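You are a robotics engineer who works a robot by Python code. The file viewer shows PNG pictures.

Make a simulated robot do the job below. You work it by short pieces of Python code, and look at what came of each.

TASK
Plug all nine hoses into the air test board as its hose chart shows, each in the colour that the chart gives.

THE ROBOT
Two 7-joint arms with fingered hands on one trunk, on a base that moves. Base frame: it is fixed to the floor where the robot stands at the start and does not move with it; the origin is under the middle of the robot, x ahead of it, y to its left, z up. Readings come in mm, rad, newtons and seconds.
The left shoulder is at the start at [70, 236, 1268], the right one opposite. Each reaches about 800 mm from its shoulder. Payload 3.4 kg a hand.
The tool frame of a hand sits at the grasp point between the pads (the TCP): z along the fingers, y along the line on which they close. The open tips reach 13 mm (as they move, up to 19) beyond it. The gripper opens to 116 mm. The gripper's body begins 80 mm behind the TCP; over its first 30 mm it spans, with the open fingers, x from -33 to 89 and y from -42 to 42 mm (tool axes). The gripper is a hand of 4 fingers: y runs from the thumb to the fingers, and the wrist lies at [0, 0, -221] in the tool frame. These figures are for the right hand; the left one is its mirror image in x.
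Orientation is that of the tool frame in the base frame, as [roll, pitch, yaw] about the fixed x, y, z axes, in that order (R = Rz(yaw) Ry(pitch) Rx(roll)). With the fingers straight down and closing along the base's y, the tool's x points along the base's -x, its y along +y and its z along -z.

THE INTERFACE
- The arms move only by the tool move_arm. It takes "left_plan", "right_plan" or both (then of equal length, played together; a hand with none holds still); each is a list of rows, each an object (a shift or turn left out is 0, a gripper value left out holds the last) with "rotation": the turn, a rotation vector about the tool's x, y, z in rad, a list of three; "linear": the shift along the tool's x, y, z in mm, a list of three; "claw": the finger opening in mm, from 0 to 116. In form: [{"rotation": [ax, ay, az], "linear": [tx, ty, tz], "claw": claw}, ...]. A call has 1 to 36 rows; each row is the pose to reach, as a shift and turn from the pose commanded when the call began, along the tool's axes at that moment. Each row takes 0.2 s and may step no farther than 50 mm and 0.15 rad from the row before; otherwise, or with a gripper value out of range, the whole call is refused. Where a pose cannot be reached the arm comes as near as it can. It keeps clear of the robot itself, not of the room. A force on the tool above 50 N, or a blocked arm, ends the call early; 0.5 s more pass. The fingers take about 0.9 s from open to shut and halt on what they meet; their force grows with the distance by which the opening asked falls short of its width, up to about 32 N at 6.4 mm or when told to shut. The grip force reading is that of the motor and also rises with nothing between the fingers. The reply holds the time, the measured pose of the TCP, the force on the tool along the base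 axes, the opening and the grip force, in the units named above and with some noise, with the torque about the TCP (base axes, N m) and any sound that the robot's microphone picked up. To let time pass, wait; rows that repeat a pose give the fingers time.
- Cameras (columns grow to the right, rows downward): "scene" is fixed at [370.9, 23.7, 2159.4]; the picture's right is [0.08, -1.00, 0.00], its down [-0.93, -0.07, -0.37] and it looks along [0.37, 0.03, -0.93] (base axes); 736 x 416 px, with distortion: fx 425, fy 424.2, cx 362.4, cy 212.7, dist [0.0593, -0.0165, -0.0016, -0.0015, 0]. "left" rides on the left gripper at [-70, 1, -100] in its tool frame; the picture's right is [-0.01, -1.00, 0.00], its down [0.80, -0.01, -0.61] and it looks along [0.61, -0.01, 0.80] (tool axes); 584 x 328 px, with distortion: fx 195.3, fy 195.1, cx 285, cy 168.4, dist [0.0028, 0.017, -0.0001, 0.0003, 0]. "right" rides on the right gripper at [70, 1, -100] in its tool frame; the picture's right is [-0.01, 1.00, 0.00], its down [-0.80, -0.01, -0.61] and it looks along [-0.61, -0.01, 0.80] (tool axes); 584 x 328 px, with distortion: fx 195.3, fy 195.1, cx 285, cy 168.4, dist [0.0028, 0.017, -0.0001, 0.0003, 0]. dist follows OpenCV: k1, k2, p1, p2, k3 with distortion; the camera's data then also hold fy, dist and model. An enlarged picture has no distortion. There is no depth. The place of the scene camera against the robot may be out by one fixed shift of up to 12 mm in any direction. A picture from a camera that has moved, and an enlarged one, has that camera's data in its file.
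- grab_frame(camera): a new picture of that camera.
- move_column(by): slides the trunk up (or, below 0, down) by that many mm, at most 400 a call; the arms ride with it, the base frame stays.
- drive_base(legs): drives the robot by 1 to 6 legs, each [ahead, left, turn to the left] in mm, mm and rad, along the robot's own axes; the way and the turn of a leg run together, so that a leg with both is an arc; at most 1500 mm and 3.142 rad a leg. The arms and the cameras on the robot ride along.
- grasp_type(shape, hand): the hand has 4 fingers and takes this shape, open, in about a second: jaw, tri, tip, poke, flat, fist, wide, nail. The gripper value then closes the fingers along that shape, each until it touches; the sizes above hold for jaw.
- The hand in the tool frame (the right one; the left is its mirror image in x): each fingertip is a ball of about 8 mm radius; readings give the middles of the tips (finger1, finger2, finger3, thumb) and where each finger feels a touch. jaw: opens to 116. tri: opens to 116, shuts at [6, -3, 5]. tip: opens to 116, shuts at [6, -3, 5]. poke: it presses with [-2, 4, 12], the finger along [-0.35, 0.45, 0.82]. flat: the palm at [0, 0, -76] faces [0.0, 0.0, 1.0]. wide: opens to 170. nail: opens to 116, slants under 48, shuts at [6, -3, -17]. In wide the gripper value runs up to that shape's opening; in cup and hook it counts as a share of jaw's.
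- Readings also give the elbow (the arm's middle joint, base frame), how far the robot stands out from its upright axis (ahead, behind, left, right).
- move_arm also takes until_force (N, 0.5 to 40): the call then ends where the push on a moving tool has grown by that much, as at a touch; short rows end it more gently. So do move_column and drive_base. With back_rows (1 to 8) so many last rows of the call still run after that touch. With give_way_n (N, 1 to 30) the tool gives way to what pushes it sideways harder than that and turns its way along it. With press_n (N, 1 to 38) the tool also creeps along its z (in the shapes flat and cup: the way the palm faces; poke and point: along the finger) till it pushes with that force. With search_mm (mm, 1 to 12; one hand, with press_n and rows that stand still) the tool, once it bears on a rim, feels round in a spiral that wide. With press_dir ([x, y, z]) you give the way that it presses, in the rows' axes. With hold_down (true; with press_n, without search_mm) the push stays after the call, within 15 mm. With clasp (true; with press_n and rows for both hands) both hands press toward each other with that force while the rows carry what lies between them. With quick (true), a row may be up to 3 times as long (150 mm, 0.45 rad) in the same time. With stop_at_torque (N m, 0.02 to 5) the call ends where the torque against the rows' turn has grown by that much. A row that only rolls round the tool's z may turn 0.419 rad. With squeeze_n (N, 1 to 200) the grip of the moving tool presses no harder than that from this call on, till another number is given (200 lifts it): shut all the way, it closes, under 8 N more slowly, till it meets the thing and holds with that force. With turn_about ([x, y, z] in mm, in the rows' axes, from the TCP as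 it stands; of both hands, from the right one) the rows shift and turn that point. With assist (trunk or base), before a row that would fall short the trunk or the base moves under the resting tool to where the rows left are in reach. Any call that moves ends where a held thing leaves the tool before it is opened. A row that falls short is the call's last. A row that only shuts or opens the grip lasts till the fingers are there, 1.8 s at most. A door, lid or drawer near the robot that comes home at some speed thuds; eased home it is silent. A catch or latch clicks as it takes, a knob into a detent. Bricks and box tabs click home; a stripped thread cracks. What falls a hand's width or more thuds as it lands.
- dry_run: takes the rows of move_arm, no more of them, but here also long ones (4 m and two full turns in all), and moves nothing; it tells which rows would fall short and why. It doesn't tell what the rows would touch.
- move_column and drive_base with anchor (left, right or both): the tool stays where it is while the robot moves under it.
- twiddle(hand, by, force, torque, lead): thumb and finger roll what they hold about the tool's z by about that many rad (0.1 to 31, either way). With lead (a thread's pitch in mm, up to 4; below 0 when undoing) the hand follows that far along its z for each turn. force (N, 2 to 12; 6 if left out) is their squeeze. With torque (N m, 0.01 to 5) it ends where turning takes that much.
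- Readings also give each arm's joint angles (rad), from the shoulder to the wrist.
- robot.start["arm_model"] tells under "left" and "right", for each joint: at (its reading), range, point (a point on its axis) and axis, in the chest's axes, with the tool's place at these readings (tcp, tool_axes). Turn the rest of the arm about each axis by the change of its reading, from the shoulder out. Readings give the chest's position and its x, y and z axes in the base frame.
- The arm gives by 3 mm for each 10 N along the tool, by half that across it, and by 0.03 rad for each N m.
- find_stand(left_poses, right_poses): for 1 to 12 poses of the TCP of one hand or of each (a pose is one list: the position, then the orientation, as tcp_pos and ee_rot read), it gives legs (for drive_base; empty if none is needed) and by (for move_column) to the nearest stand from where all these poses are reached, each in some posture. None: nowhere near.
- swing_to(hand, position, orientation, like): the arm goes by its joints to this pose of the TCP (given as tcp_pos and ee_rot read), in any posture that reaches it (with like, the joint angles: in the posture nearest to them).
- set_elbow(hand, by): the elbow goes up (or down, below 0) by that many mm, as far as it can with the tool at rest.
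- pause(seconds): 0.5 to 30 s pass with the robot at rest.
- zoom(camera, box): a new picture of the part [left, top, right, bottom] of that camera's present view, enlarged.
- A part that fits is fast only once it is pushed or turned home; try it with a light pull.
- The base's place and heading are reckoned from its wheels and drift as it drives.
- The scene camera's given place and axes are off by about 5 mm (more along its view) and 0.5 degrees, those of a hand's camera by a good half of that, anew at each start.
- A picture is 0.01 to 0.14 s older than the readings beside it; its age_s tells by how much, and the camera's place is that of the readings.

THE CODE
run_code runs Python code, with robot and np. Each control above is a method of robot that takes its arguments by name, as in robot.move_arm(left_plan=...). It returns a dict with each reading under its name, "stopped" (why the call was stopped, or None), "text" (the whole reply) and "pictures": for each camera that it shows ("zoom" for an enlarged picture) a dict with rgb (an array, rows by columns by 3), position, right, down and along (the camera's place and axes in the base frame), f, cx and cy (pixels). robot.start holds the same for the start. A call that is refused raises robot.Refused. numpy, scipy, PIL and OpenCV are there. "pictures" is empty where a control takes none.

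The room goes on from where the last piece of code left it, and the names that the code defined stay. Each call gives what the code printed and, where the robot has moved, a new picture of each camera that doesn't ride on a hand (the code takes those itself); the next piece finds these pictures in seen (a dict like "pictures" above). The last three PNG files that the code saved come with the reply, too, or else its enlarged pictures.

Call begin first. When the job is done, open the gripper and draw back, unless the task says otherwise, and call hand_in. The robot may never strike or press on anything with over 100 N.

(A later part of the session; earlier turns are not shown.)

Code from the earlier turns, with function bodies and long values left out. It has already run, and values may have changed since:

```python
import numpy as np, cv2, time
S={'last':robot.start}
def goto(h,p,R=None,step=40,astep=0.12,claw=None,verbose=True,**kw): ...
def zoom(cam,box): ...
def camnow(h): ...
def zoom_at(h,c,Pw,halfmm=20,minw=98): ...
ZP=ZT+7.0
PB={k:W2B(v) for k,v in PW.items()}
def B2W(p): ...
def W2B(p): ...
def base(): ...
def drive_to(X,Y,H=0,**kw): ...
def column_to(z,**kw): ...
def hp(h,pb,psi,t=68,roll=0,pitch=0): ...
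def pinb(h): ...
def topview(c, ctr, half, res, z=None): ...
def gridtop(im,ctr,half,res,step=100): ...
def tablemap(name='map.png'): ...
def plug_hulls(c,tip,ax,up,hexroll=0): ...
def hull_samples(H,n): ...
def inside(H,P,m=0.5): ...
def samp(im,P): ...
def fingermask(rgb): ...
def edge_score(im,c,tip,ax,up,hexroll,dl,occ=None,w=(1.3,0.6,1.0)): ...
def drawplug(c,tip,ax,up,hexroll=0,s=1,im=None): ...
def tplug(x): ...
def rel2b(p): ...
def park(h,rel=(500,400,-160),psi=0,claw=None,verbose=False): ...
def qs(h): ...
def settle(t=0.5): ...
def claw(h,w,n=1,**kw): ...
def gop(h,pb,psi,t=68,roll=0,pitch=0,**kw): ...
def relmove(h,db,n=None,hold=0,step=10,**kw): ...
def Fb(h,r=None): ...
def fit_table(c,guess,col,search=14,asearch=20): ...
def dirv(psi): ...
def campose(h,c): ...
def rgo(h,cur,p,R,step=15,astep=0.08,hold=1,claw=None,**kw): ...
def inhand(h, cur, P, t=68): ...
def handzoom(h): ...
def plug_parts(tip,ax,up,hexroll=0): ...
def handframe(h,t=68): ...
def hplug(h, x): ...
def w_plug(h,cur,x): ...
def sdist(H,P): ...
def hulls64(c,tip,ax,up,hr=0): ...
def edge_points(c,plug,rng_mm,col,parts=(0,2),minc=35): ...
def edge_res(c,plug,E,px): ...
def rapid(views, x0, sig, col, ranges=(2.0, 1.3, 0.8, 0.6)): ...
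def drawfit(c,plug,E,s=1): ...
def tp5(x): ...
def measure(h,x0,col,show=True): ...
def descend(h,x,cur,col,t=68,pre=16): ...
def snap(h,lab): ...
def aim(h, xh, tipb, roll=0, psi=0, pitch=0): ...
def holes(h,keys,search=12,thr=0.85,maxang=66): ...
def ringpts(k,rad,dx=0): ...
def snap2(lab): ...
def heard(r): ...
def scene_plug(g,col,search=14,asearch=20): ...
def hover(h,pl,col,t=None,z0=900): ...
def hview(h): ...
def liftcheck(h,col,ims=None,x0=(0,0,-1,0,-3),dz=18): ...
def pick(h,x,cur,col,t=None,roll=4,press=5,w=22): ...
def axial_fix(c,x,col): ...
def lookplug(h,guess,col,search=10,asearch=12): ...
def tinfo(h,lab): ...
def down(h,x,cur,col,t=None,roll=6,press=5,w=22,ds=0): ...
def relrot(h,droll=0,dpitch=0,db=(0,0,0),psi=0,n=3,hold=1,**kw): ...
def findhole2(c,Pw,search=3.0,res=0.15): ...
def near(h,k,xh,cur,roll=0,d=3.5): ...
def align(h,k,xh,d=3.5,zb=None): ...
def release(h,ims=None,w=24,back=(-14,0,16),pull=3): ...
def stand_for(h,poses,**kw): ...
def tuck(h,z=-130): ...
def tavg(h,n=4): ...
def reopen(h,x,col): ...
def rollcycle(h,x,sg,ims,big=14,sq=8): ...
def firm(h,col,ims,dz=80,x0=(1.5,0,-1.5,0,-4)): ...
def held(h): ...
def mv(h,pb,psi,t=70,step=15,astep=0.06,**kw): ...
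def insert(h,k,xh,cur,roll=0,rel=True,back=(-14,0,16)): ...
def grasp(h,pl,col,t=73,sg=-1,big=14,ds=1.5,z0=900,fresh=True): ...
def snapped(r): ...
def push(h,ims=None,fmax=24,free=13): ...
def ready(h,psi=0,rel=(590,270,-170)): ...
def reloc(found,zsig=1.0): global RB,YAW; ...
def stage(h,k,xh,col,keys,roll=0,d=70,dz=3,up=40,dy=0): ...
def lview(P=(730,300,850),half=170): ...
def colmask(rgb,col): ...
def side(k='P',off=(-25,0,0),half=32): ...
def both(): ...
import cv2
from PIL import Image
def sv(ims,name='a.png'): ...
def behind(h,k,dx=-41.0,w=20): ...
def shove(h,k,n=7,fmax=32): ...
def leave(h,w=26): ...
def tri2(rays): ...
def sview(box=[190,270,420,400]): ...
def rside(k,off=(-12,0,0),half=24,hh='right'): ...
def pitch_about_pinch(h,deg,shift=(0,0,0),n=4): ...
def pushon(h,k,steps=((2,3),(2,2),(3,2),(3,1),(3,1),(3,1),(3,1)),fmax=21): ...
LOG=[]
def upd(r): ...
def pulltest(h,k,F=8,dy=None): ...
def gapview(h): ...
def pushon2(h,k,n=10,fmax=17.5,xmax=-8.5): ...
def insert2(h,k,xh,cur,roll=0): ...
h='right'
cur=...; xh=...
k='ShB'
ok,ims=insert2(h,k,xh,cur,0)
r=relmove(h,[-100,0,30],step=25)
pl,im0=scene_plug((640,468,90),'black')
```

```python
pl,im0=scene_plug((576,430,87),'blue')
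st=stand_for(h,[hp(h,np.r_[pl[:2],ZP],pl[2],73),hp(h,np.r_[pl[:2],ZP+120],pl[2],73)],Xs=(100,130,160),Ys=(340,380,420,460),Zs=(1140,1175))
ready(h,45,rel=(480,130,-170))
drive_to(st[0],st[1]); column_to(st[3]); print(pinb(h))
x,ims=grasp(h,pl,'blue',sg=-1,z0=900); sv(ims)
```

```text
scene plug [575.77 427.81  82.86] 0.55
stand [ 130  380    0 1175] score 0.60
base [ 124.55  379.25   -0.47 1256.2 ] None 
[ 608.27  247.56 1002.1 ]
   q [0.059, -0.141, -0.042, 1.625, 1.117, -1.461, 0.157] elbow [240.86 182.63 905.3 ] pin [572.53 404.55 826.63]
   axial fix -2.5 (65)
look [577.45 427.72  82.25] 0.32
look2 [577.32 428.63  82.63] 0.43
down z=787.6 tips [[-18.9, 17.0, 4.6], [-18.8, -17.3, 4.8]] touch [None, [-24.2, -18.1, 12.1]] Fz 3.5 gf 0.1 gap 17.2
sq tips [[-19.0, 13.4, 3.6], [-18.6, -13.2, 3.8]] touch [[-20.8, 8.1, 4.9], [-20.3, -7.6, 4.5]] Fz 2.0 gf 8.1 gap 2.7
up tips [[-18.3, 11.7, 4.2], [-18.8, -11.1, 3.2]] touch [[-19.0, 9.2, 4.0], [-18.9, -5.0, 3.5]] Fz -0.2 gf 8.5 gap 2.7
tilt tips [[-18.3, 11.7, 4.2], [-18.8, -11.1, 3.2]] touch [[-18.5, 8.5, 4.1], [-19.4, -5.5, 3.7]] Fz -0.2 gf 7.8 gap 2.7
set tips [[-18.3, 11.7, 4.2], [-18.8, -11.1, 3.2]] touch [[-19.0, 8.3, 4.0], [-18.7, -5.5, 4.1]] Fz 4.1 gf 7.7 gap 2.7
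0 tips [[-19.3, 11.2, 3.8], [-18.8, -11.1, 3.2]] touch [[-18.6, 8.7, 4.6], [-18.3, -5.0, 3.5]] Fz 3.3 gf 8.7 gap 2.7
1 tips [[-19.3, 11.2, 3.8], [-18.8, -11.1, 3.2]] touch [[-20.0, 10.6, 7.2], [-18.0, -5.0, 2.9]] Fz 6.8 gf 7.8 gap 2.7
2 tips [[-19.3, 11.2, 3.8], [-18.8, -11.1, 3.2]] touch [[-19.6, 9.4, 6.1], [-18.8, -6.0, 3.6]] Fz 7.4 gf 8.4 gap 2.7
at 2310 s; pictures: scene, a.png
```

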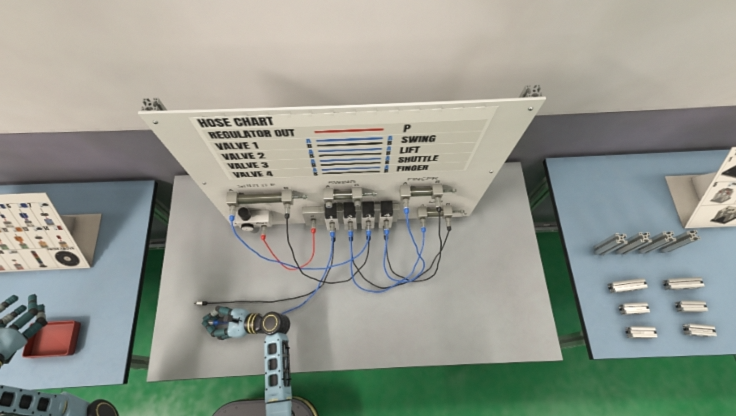

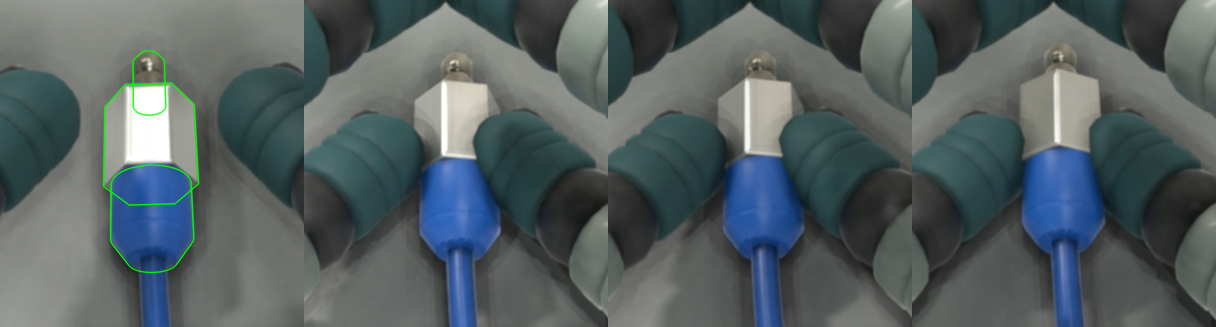

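```python
ims=[]; xh=firm(h,'blue',ims,dz=70); print(xh)
if xh is not None:
    mv(h,[570,330,920],55,70,step=10,astep=0.05); print(Fb(h),held(h))
    column_to(1255); print(pinb(h),Fb(h),held(h))
    mv(h,[610,190,1075],30,70,step=10,astep=0.05); print(Fb(h),held(h))
    drive_to(120,260); print(pinb(h),Fb(h),held(h)); qs(h)
    mv(h,[690,48,1080],5,70,step=10,astep=0.05); print(Fb(h),held(h))
    xh,cur,im,good,fd=stage(h,'SwA',xh,'blue',['SwA','SwB'],roll=0,up=20)
    print(xh,list(fd.keys()),Fb(h)); ims+=[im[:,140:444],camnow(h)['rgb']]
sv(ims)
```

```text
up14 tips [[-19.6, 11.4, 3.0], [-19.5, -10.3, 2.4]] touch [[-18.9, 9.0, 3.5], [-18.0, -4.5, 2.5]] Fz 0.3 gf 13.3 gap 2.6
touch [18.67 17.9  14.2   3.13]
in hand [ 0.73 -2.26 -0.86  0.27 -3.08] [(22, 28)] 0.038 [0.33 0.03 0.73 0.1  0.76]
[ 0.73 -2.26 -0.86  0.27 -3.08]
[ 0.1  -0.02  0.1 ] True
[ 569.81  334.12 1001.31] [ 0.31 -1.07  0.  ] True
[-0.48 -0.42  0.  ] True
base [ 125.18  257.32   -0.01 1254.2 ] None right_touch: [-, [-19.3, 9.6, 3.7], [-17.9, -4.8, 2.5], -]
[ 606.3    65.36 1074.8 ] [-0.14  0.33 -0.6 ] True
   q [-0.056, -0.124, 0.265, 2.429, 0.709, -1.388, 0.953] elbow [201.81  47.88 980.8 ] pin [ 606.3    65.36 1074.8 ]
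[-0.5  0.6  0.1] True
   q [0.194, -0.152, -0.003, 2.007, -0.099, -0.958, 1.497] elbow [270.34  62.2  995.3 ] pin [ 744.74   45.48 1056.67]
reloc ['SwA', 'SwB'] [ 3.01 -2.13 -1.   -0.26] rms 0.05 org [-8.86  2.85 -0.7 ] yaw 10.17
in hand [ 0.28 -2.33  1.37  0.41  4.81] [(26, 31)] 0.055 [0.27 0.04 0.62 0.15 0.97]
CHECK
[ 0.28 -2.33  1.37  0.41  4.81] ['SwA', 'SwB'] [-0.3   0.05  0.5 ]
at 2335 s; pictures: scene, a.png
```

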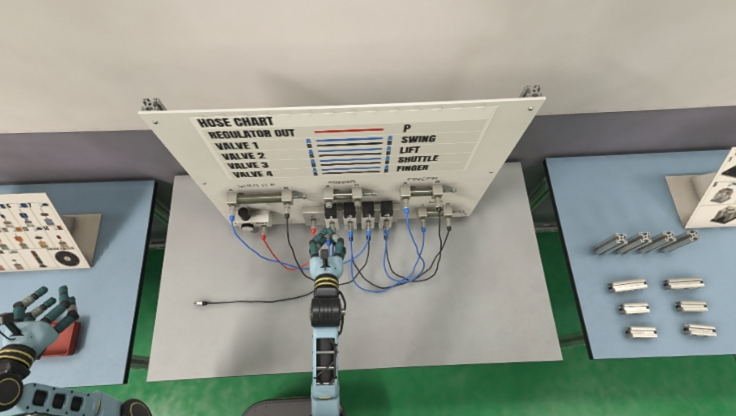

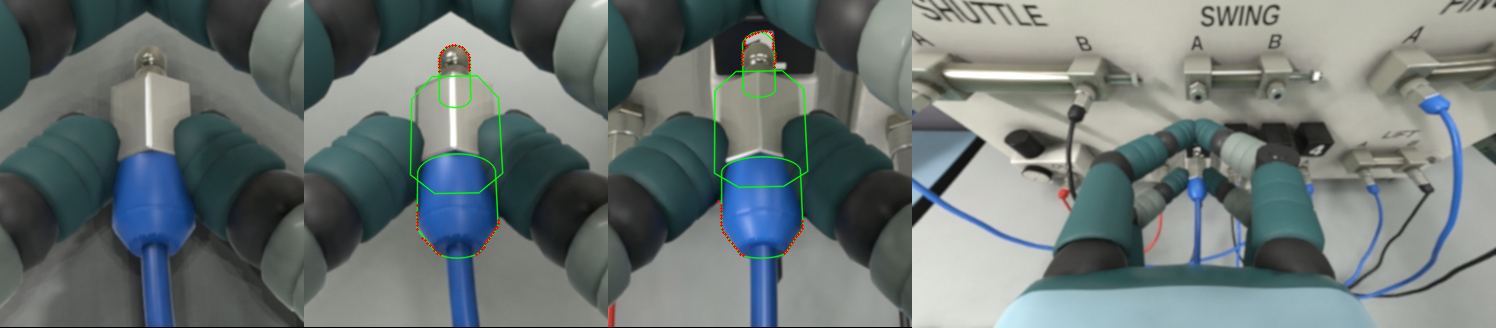

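```python
r=relmove(h,[10,0,35],step=8,hold=2); settle()
x2,im2,info=measure(h,np.array([0.73,-2.26,-0.86,0.27,0]),'blue')
x3,im3,info=measure(h,np.array([0.73,-2.26,-0.86,0.27,6]),'blue')
sv([im2[:,140:444],im3[:,140:444],hview(h)])
```

```text
in hand [ 0.19 -2.36  0.42  0.23 -0.53] [(23, 27)] 0.026 [0.33 0.03 0.73 0.11 0.85]
in hand [ 0.21 -2.36  0.38  0.23 -0.5 ] [(23, 27)] 0.027 [0.33 0.03 0.73 0.11 0.85]
at 2337 s; pictures: scene, a.png
```

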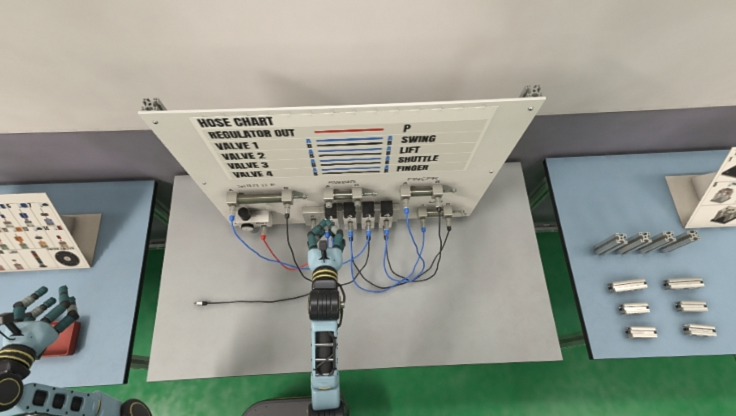

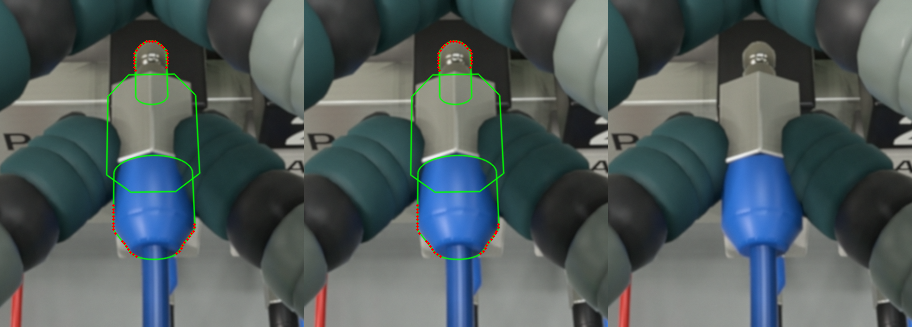

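```python
k='SwA'; xh=np.array([0.55,-2.33,-0.35,0.25,-0.5])
r=goto(h,*aim(h,xh,PB[k]+[-60,0,3],0),step=8,verbose=False,until_force=5); settle()
fd,_,labs=holes(h,['SwA','SwB'],search=6); reloc(fd); cur=campose(h,list(fd.values())[0][0])
ok,ims=insert2(h,k,xh,cur,0); sv(ims)
```

```text
reloc ['SwA', 'SwB'] [-1.09 -0.77  0.03  0.08] rms 0.04 org [-9.58  0.75 -0.66] yaw 10.25
hole score 0.97 offset [-0.07  0.3  -0.05]  by readings [-4.34 -0.35 -0.43]
in [8.6  1.69 1.41] [-1.4   0.15 -0.2 ] True []
  push [ 2.5  0.  -0. ] [-15.26   1.45   0.5 ] [-3.5  -0.79 -0.8 ] 
  push [ 2.5 -0.  -0. ] [-16.54   2.15   1.72] [-7.67  0.27 -0.8 ] 
  push [ 2.5  0.  -0. ] [-15.12   1.28   0.72] [-9.83 -0.97  0.1 ] 
  push [ 1.6 -0.3  0. ] [-13.7    1.34   1.92] [-11.9   -0.08   0.3 ] 
  push [ 1.6 -0.   0. ] [-13.27   1.16   2.23] [-15.09   0.29  -0.6 ] 
  push [0.5 0.  1.2] [-13.13   1.03   2.54] [-15.36  -0.07  -3.7 ] 
   [sound] ['heard: snap']
  push [ 0.5  0.  -2.4] [-9.35  1.69  0.82] [-10.47   0.57  -1.1 ] 
  home [-9.24  1.77  0.82] [-13.43   0.5   -1.4 ]
snap
pull test F [ 5.26 -0.14  0.9 ] moved [-0.29 -0.14 -0.11] []
back [ 0.59 -0.11  0.5 ] None []
at 2362 s; pictures: scene, a.png
```

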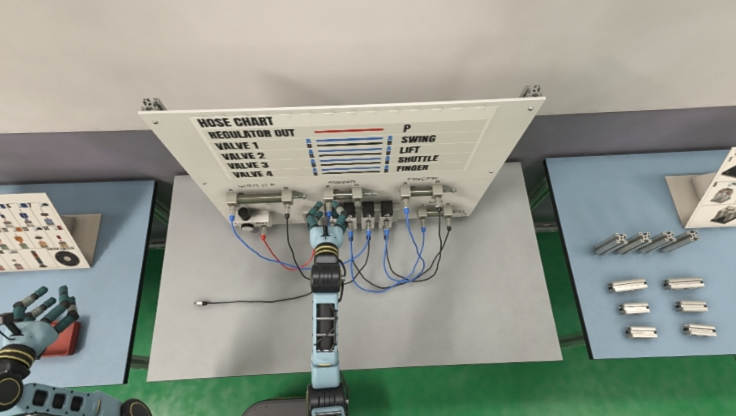

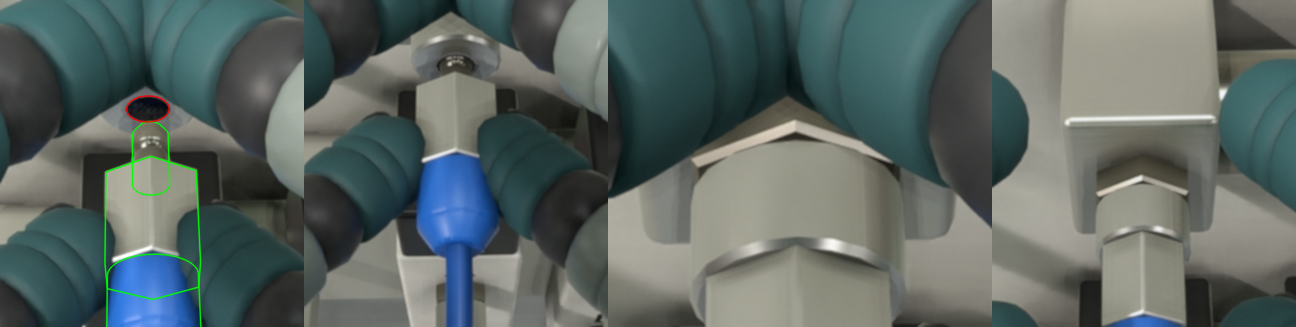

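```python
r=relmove(h,[-50,0,40],step=15,until_force=4); print(r['stopped'])
r=relmove(h,[-100,0,30],step=25)
S['org'][2]=0.3
ready(h,45,rel=(470,130,-170))
pl,im0=scene_plug((639,465,87),'black')
drive_to(135,415); column_to(1160); print(pinb(h))
x,ims=grasp(h,pl,'black',sg=-1,z0=900); sv(ims)
```

```text
None
scene plug [639.15 464.88  85.98] 0.69
base [ 130.28  419.15   -0.23 1255.4 ] None 
[602.62 289.31 990.09]
   q [0.34, -0.014, -0.141, 1.333, 1.286, -1.407, 0.157] elbow [318.28 188.8  910.6 ] pin [637.47 441.11 829.22]
   axial fix -7.2 (95)
look [637.17 468.    86.16] 0.24
   axial fix -7.2 (58)
look2 [636.02 468.13  87.07] 0.26
down z=787.8 tips [[-19.1, 16.2, 3.1], [-18.8, -17.0, 4.2]] touch [None, [-23.6, -18.3, 11.9]] Fz 4.2 gf 0.0 gap 19.0
sq tips [[-19.2, 12.8, 3.9], [-18.8, -14.2, 4.7]] touch [[-21.0, 6.6, 5.8], [-20.4, -10.7, 7.3]] Fz 4.8 gf 8.2 gap 0.6
up tips [[-19.6, 11.8, 4.6], [-19.6, -12.6, 4.0]] touch [[-19.8, 6.6, 3.8], [-19.6, -6.5, 4.4]] Fz 1.0 gf 7.9 gap 0.5
tilt tips [[-19.6, 11.8, 4.6], [-19.6, -12.6, 4.0]] touch [[-19.9, 7.1, 3.8], [-19.3, -6.9, 4.2]] Fz -0.7 gf 8.1 gap 0.5
set tips [[-19.6, 11.8, 4.6], [-19.6, -12.6, 4.0]] touch [[-19.6, 7.5, 3.1], [-19.7, -8.2, 3.9]] Fz 4.0 gf 7.9 gap 0.5
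0 tips [[-19.6, 11.8, 4.6], [-19.6, -12.6, 4.0]] touch [[-20.3, 7.0, 4.2], [-18.0, -7.9, 4.8]] Fz 4.2 gf 7.6 gap 0.5
1 tips [[-19.6, 11.8, 4.6], [-19.6, -12.6, 4.0]] touch [[-20.0, 7.5, 4.9], [-18.0, -6.7, 3.8]] Fz 7.0 gf 8.1 gap 0.5
2 tips [[-19.2, 11.1, 3.4], [-19.6, -12.6, 4.0]] touch [[-19.6, 8.0, 5.0], [-19.5, -7.8, 4.2]] Fz 8.5 gf 8.1 gap 0.6
at 2396 s; pictures: scene, a.png
```

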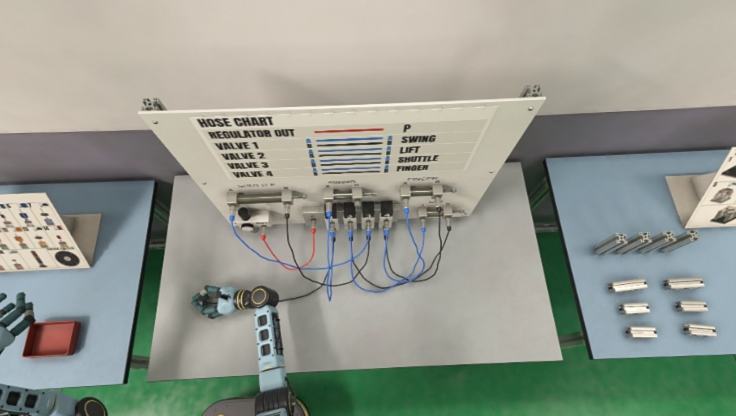

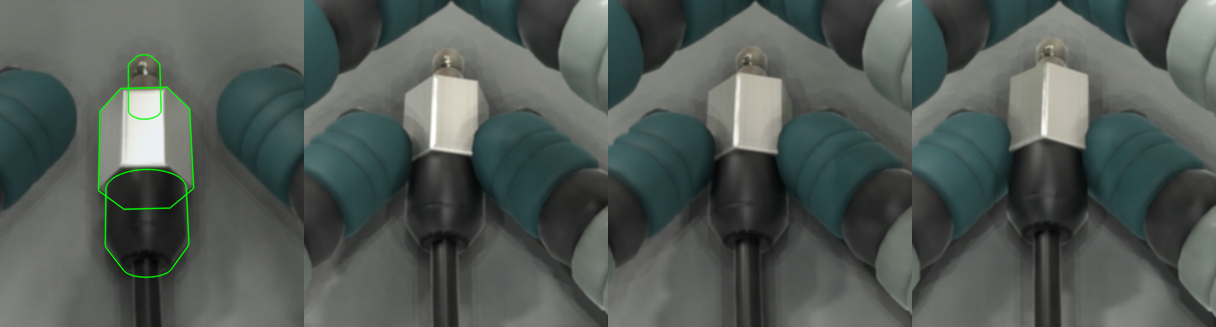

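```python
ims=[]; xh=firm(h,'black',ims,dz=60); print(xh)
if xh is not None:
    mv(h,[590,400,860],80,70,step=10,astep=0.05); print(Fb(h),held(h))
    drive_to(20,230); print(pinb(h),Fb(h),held(h))
    ims.append(sview([230,200,460,330]))
    mv(h,[480,90,865],65,70,step=10,astep=0.05); print(Fb(h),held(h))
    drive_to(20,110); print(pinb(h),Fb(h),held(h)); settle()
    tablemap()
sv(ims)
```

```text
up14 tips [[-19.2, 11.1, 3.4], [-19.6, -12.6, 4.0]] touch [[-18.9, 7.3, 4.0], [-17.5, -7.5, 4.7]] Fz -0.2 gf 14.3 gap 0.8
touch [18.87 18.03 13.67  3.67]
in hand [ 3.21  0.59 -2.27 -1.68 -3.27] [(22, 28)] 0.067 [0.51 0.03 1.09 0.11 1.13]
[ 3.21  0.59 -2.27 -1.68 -3.27]
[-0.71  0.03 -0.4 ] True
base [  21.03  224.18   -0.28 1159.9 ] None right_touch: [-, [-19.4, 6.1, 2.2], [-18.1, -8.0, 4.4], -]
[478.72 205.37 860.31] [0.04 0.2  0.7 ] True
[ 0.81 -0.55  0.  ] True
base [  21.94  112.94   -0.23 1160.8 ] None right_touch: [-, [-18.9, 6.3, 2.5], [-17.5, -8.0, 3.7], -]
[481.91 -22.67 865.7 ] [-1.05 -0.73 -0.7 ] True
at 2414 s; pictures: scene, map.png, a.png
```

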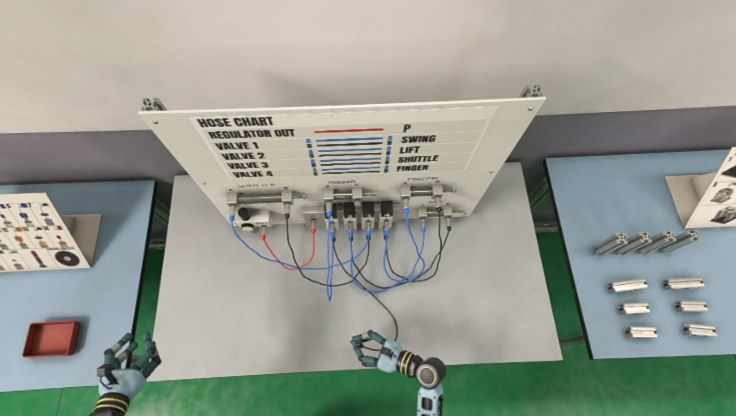

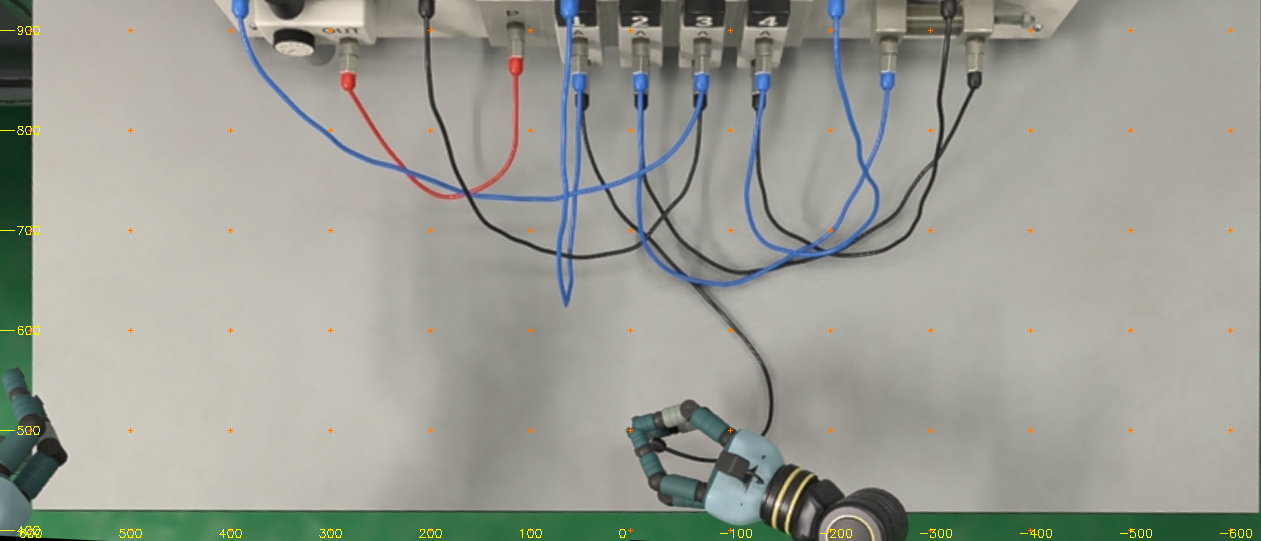

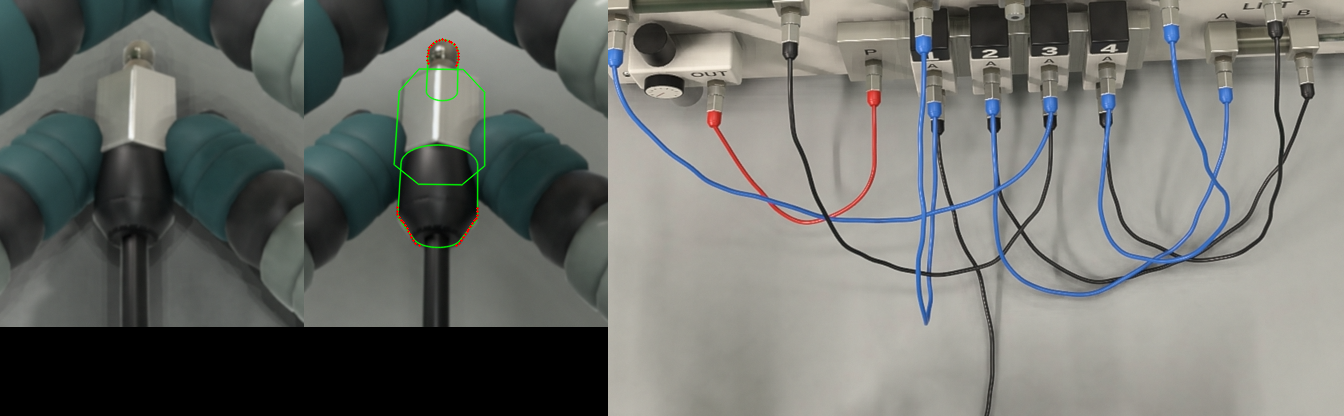

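```python
mv(h,[520,20,920],35,70,step=10,astep=0.05); print(Fb(h),held(h))
column_to(1255); print(pinb(h),Fb(h),held(h))
mv(h,[590,-20,1070],15,70,step=10,astep=0.05); print(Fb(h),held(h))
drive_to(120,125); print(pinb(h),Fb(h),held(h))
drive_to(120,185,anchor='right'); print(pinb(h),Fb(h),held(h))
mv(h,[730,-32,1090],0,69,step=10,astep=0.05); settle()
x2,im2,info=measure(h,np.array([2.6,0.6,-1.3,-1,0]),'black')
xh,cur,im,good,fd=stage(h,'SwB',x2,'black',['SwB'],roll=0,up=10)
print(xh,list(fd.keys()),Fb(h)); sv([im2[:,140:444],im[:,140:444],camnow(h)['rgb']])
```

```text
[ 0.27  0.36 -0.1 ] True
[ 520.48   21.87 1012.52] [-0.05 -0.3  -0.1 ] True
[-0.28  0.15  0.3 ] True
base [ 120.92  125.32    0.06 1254.4 ] None right_touch: [-, [-19.2, 5.6, 2.5], [-19.2, -7.7, 4.8], -]
[ 690.53   -7.88 1071.79] [ 0.4   0.54 -0.3 ] True
base [ 121.86  183.89   -0.23 1254.1 ] None right_touch: [-, [-19.1, 5.9, 2.4], [-19.3, -8.6, 4.2], -]
[ 691.57   -6.63 1070.79] [-0.18  0.13  0.5 ] True
in hand [ 2.35  0.59 -0.21 -1.67  3.81] [(18, 26)] 0.062 [0.32 0.04 0.72 0.14 1.11]
   q [0.279, -0.152, 0.054, 2.002, -0.038, -1.161, 1.428] elbow [ 291.68  -13.29 1004.2 ] pin [ 739.41  -37.55 1056.33]
reloc ['SwB'] [ 0.01  0.58 -0.3   0.  ] rms 0.00 org [-9.67  1.33  0.  ] yaw 10.25
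in hand [ 2.47  0.58 -1.29 -1.72  0.91] [(15, 23)] 0.041 [0.48 0.03 1.03 0.12 1.2 ]
good
[ 2.47  0.58 -1.29 -1.72  0.91] ['SwB'] [ 0.8  -0.65  0.  ]
at 2431 s; pictures: scene, a.png
```

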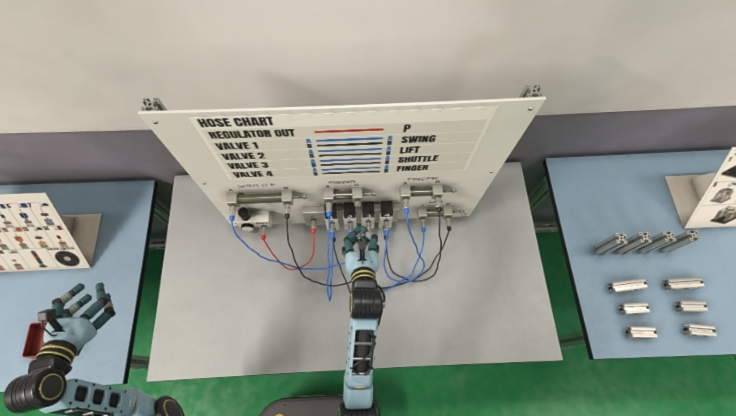

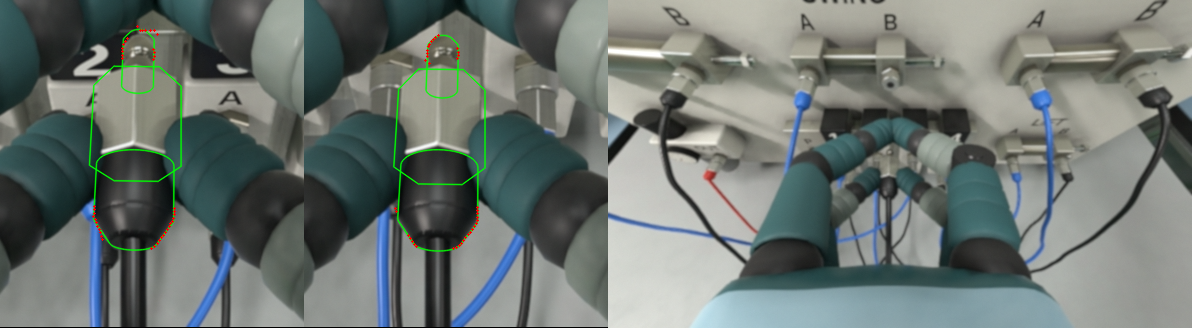

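```python
k='SwB'; xh=np.array([2.45,0.58,-1.1,-1.7,0.8]); ok,ims=insert2(h,k,xh,cur,0); sv(ims)
```

```text
hole score 0.95 offset [-0.14 -0.01 -0.11]  by readings [-3.66  0.2  -0.51]
in [ 7.37  0.3  -0.5 ] [-0.83  1.57  0.1 ] True []
  push [2.5 0.5 0. ] [-19.14  -1.45  -0.27] [-4.21  0.86 -1.1 ] 
  push [ 2.5  0.  -0.4] [-16.56  -2.13   1.04] [-5.83  0.34 -0.1 ] 
  push [ 2.5  0.  -0. ] [-15.65  -1.28   0.65] [-9.78 -1.28  0.7 ] 
  push [ 1.6 -0.4  0. ] [-15.73  -0.97   0.65] [-11.34  -0.9    0.  ] 
  push [ 1.6 -0.   0. ] [-14.56  -1.69  -0.05] [-12.97   0.21  -0.3 ] 
   [sound] ['heard: snap']
  push [ 1.6  0.  -0. ] [-11.13  -2.    -0.35] [-10.44   0.16  -1.1 ] 
  home [-10.85  -1.95  -0.15] [-14.99   0.27  -3.1 ]
snap
pull test F [ 3.44  0.49 -0.2 ] moved [0. 0. 0.] []
back [ 1.11 -0.61  0.8 ] None []
at 2451 s; pictures: scene, a.png
```

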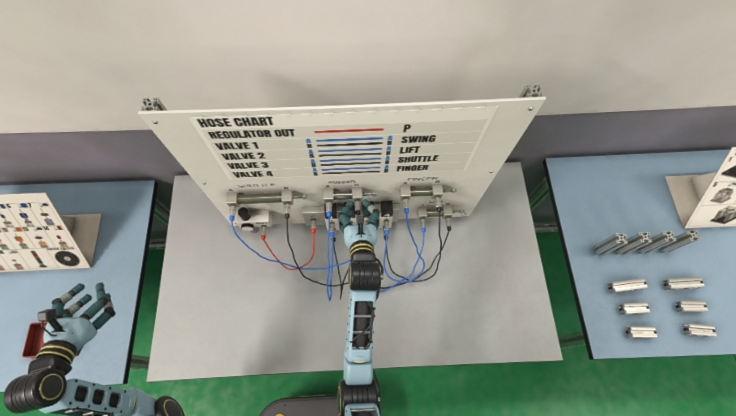

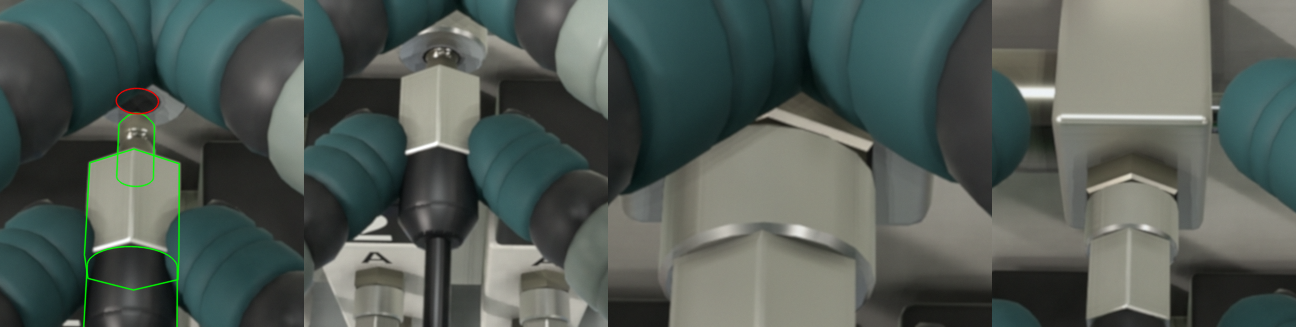

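```python
r=relmove(h,[-50,0,40],step=15,until_force=4); print(r['stopped'])
r=relmove(h,[-120,0,30],step=25)
park('right',(440,560,-100))
tablemap()
a=zoom('scene',[190,105,505,185])['rgb']
bs=[zoom('scene',b)['rgb'] for b in ([215,178,338,247],[305,178,428,247],[375,175,498,244])]
Image.fromarray(np.vstack([np.hstack([bs[0],bs[1]]),np.hstack([bs[2],cv2.resize(a,(bs[2].shape[1],bs[2].shape[0]))])])).save('a.png')
```

```text
None
at 2459 s; pictures: scene, map.png, a.png
```

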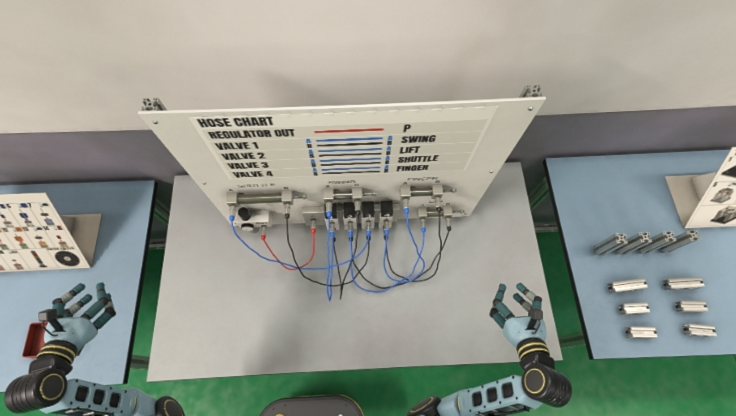

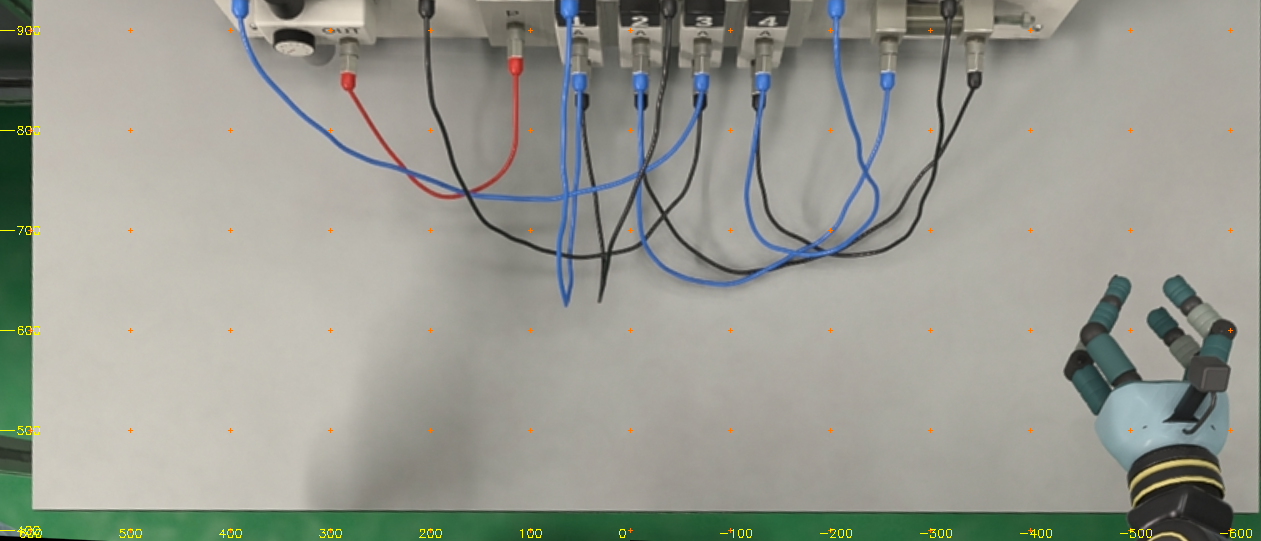

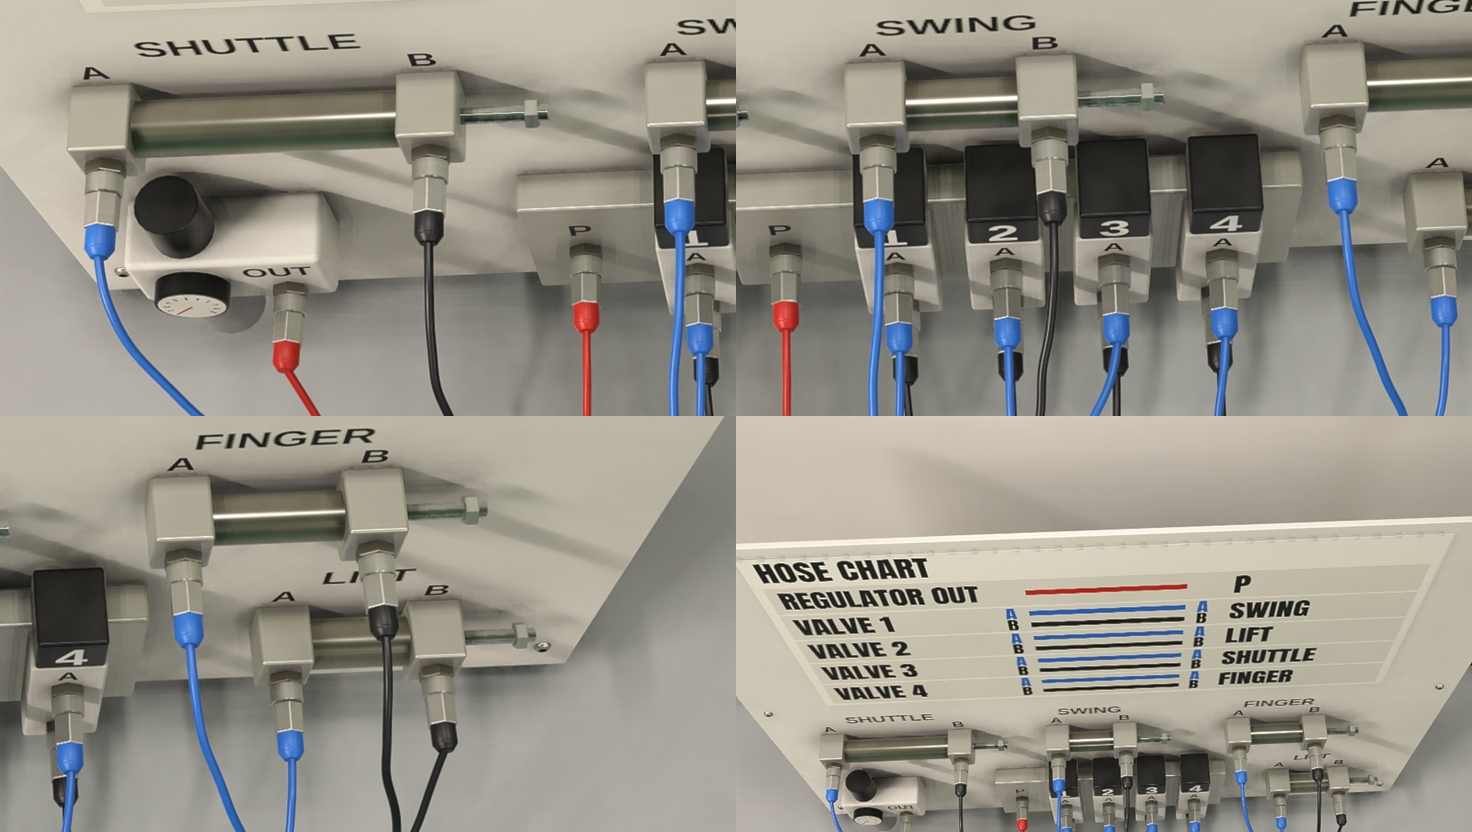

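```python
drive_to(165,320); column_to(1180)
ready('left',-40,rel=(520,230,-170)); claw('left',100,squeeze_n=200)
mv('left',[750,420,890],-75,80,step=15); settle()
c=camnow('left'); print(W2B(c['position']))
ims=[]
for ks in (['OUT'],['P'],['1B','2B','3B','4B'],['1A','2A','3A','4A']):
    z=zoom_at('left',c,np.array([B2W(PB[q]+[-5,0,0]) for q in ks]),halfmm=16); ims.append(z['rgb'][:327,:584])
Image.fromarray(np.vstack([np.hstack(ims[:2]),np.hstack(ims[2:])])).save('a.png')
```

```text
base [ 164.92  325.92   -0.23 1254.9 ] None 
[723.39 510.05 997.86]
at 2469 s; pictures: scene, a.png
```

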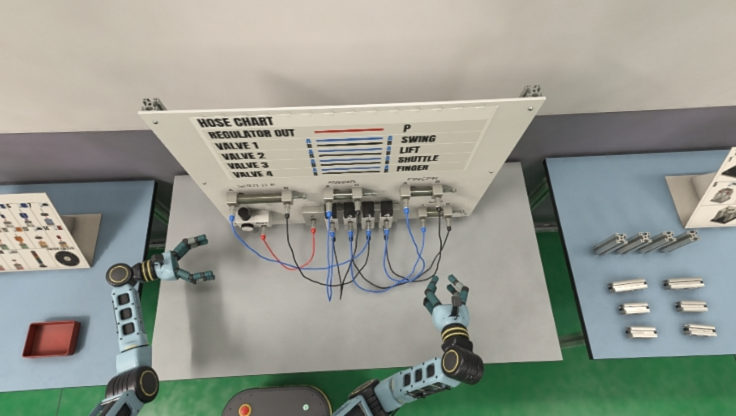

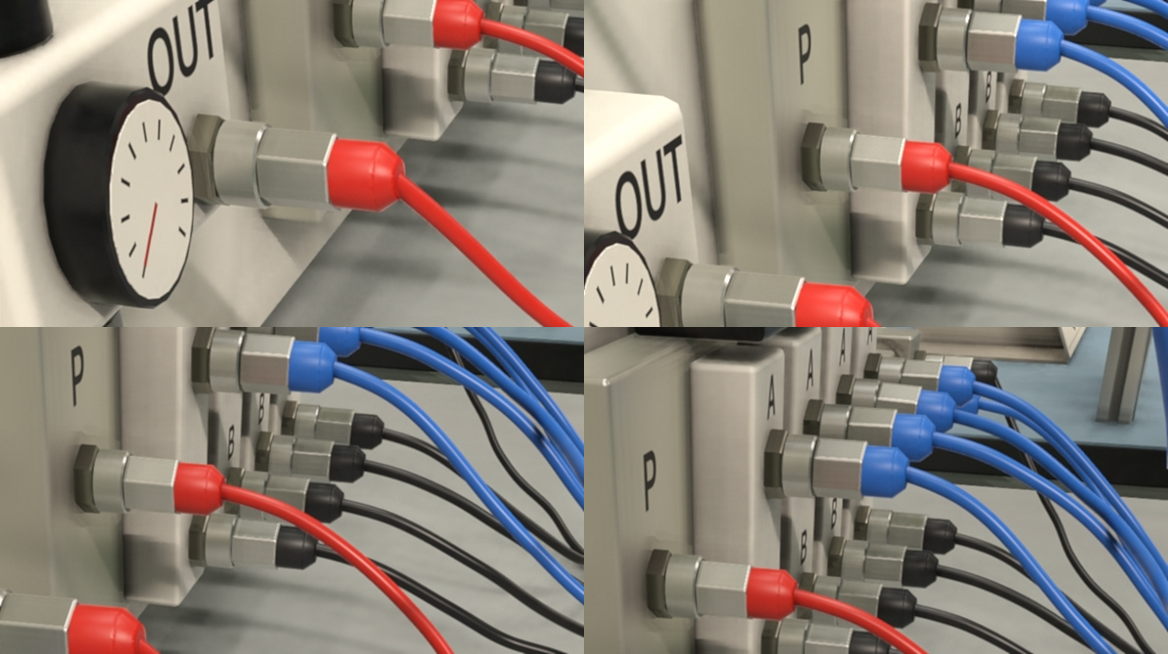

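```python
relmove('left',[-120,30,90],step=25); tuck('left',-60); tuck('right',-50)
drive_to(170,-350)
ready('right',40,rel=(520,200,-150)); claw('right',100,squeeze_n=200)
mv('right',[765,-465,885],75,80,step=15); settle()
c=camnow('right'); print(W2B(c['position']))
ims=[]
for ks in (['LiB'],['LiA'],['3B','4B'],['FiB']):
    z=zoom_at('right',c,np.array([B2W(PB[q]+[-5,0,0]) for q in ks]),halfmm=18)
    ims.append(z['rgb'][:327,:584] if z is not None else c['rgb'][:327])
Image.fromarray(np.vstack([np.hstack(ims[:2]),np.hstack(ims[2:])])).save('a.png')
```

```text
base [ 168.31 -348.56   -0.06 1179.8 ] None 
[ 743.53 -552.55  993.83]
at 2488 s; pictures: scene, a.png
```

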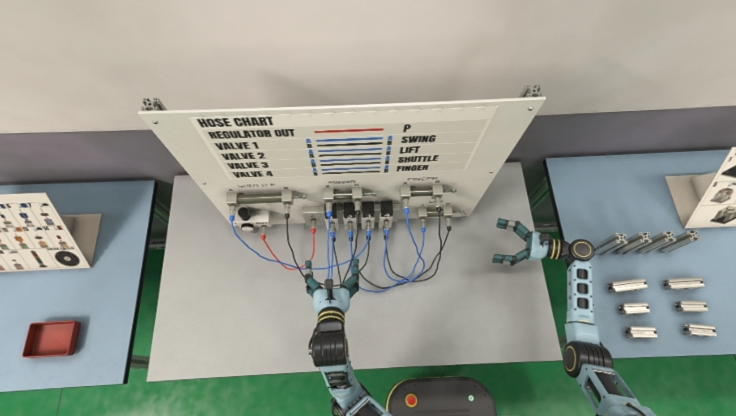

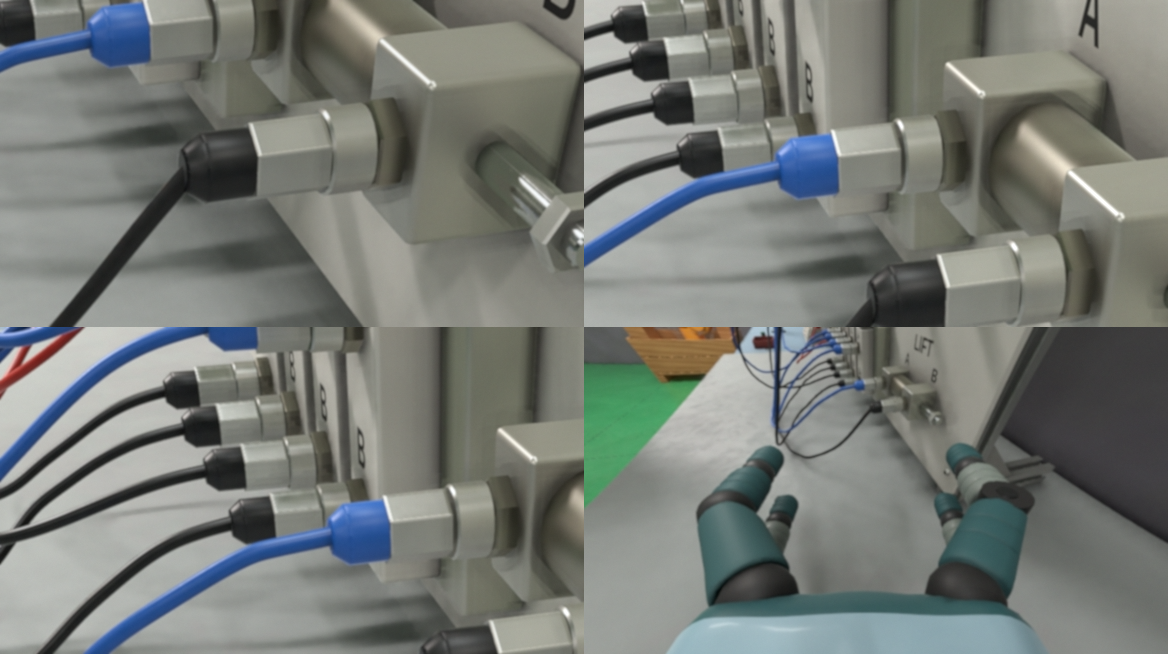

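```python
relmove('right',[-130,-20,110],step=25); tuck('right',-50)
claw('left',100,squeeze_n=200); claw('right',100,squeeze_n=200)
drive_to(-120,-100); settle(3)
print(base(),pinb('left'),pinb('right'),LOG[-8:])
a=zoom('scene',[200,165,500,335])['rgb']; sv([a])
```

```text
base [-120.98 -102.33   -0.23 1180.8 ] None 
[-120.98 -102.33   -0.23 1180.8 ] [ 345.75  278.52 1099.85] [ 341.14 -481.52 1111.96] [(None, ['heard: snap']), (None, ['heard: snap']), (None, ['heard: snap']), (None, ['heard: snap']), (None, ['heard: snap']), (None, ['heard: snap'])]
at 2500 s; pictures: scene, a.png
```

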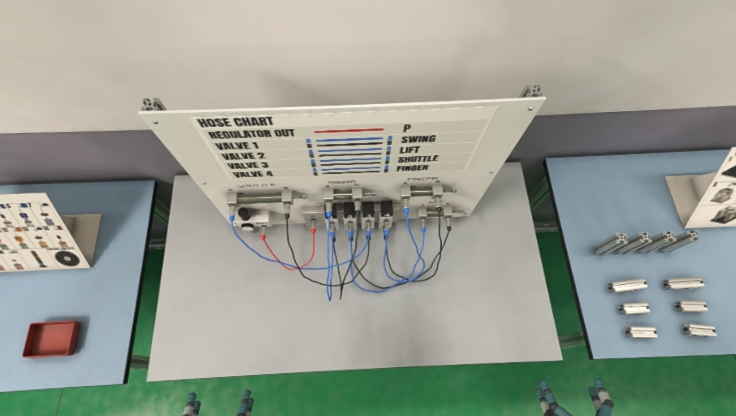

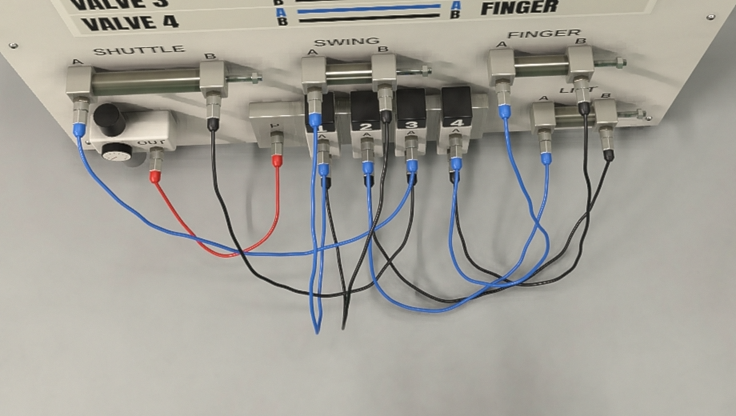

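Request:
hand_in()

```text
Handed in.
```

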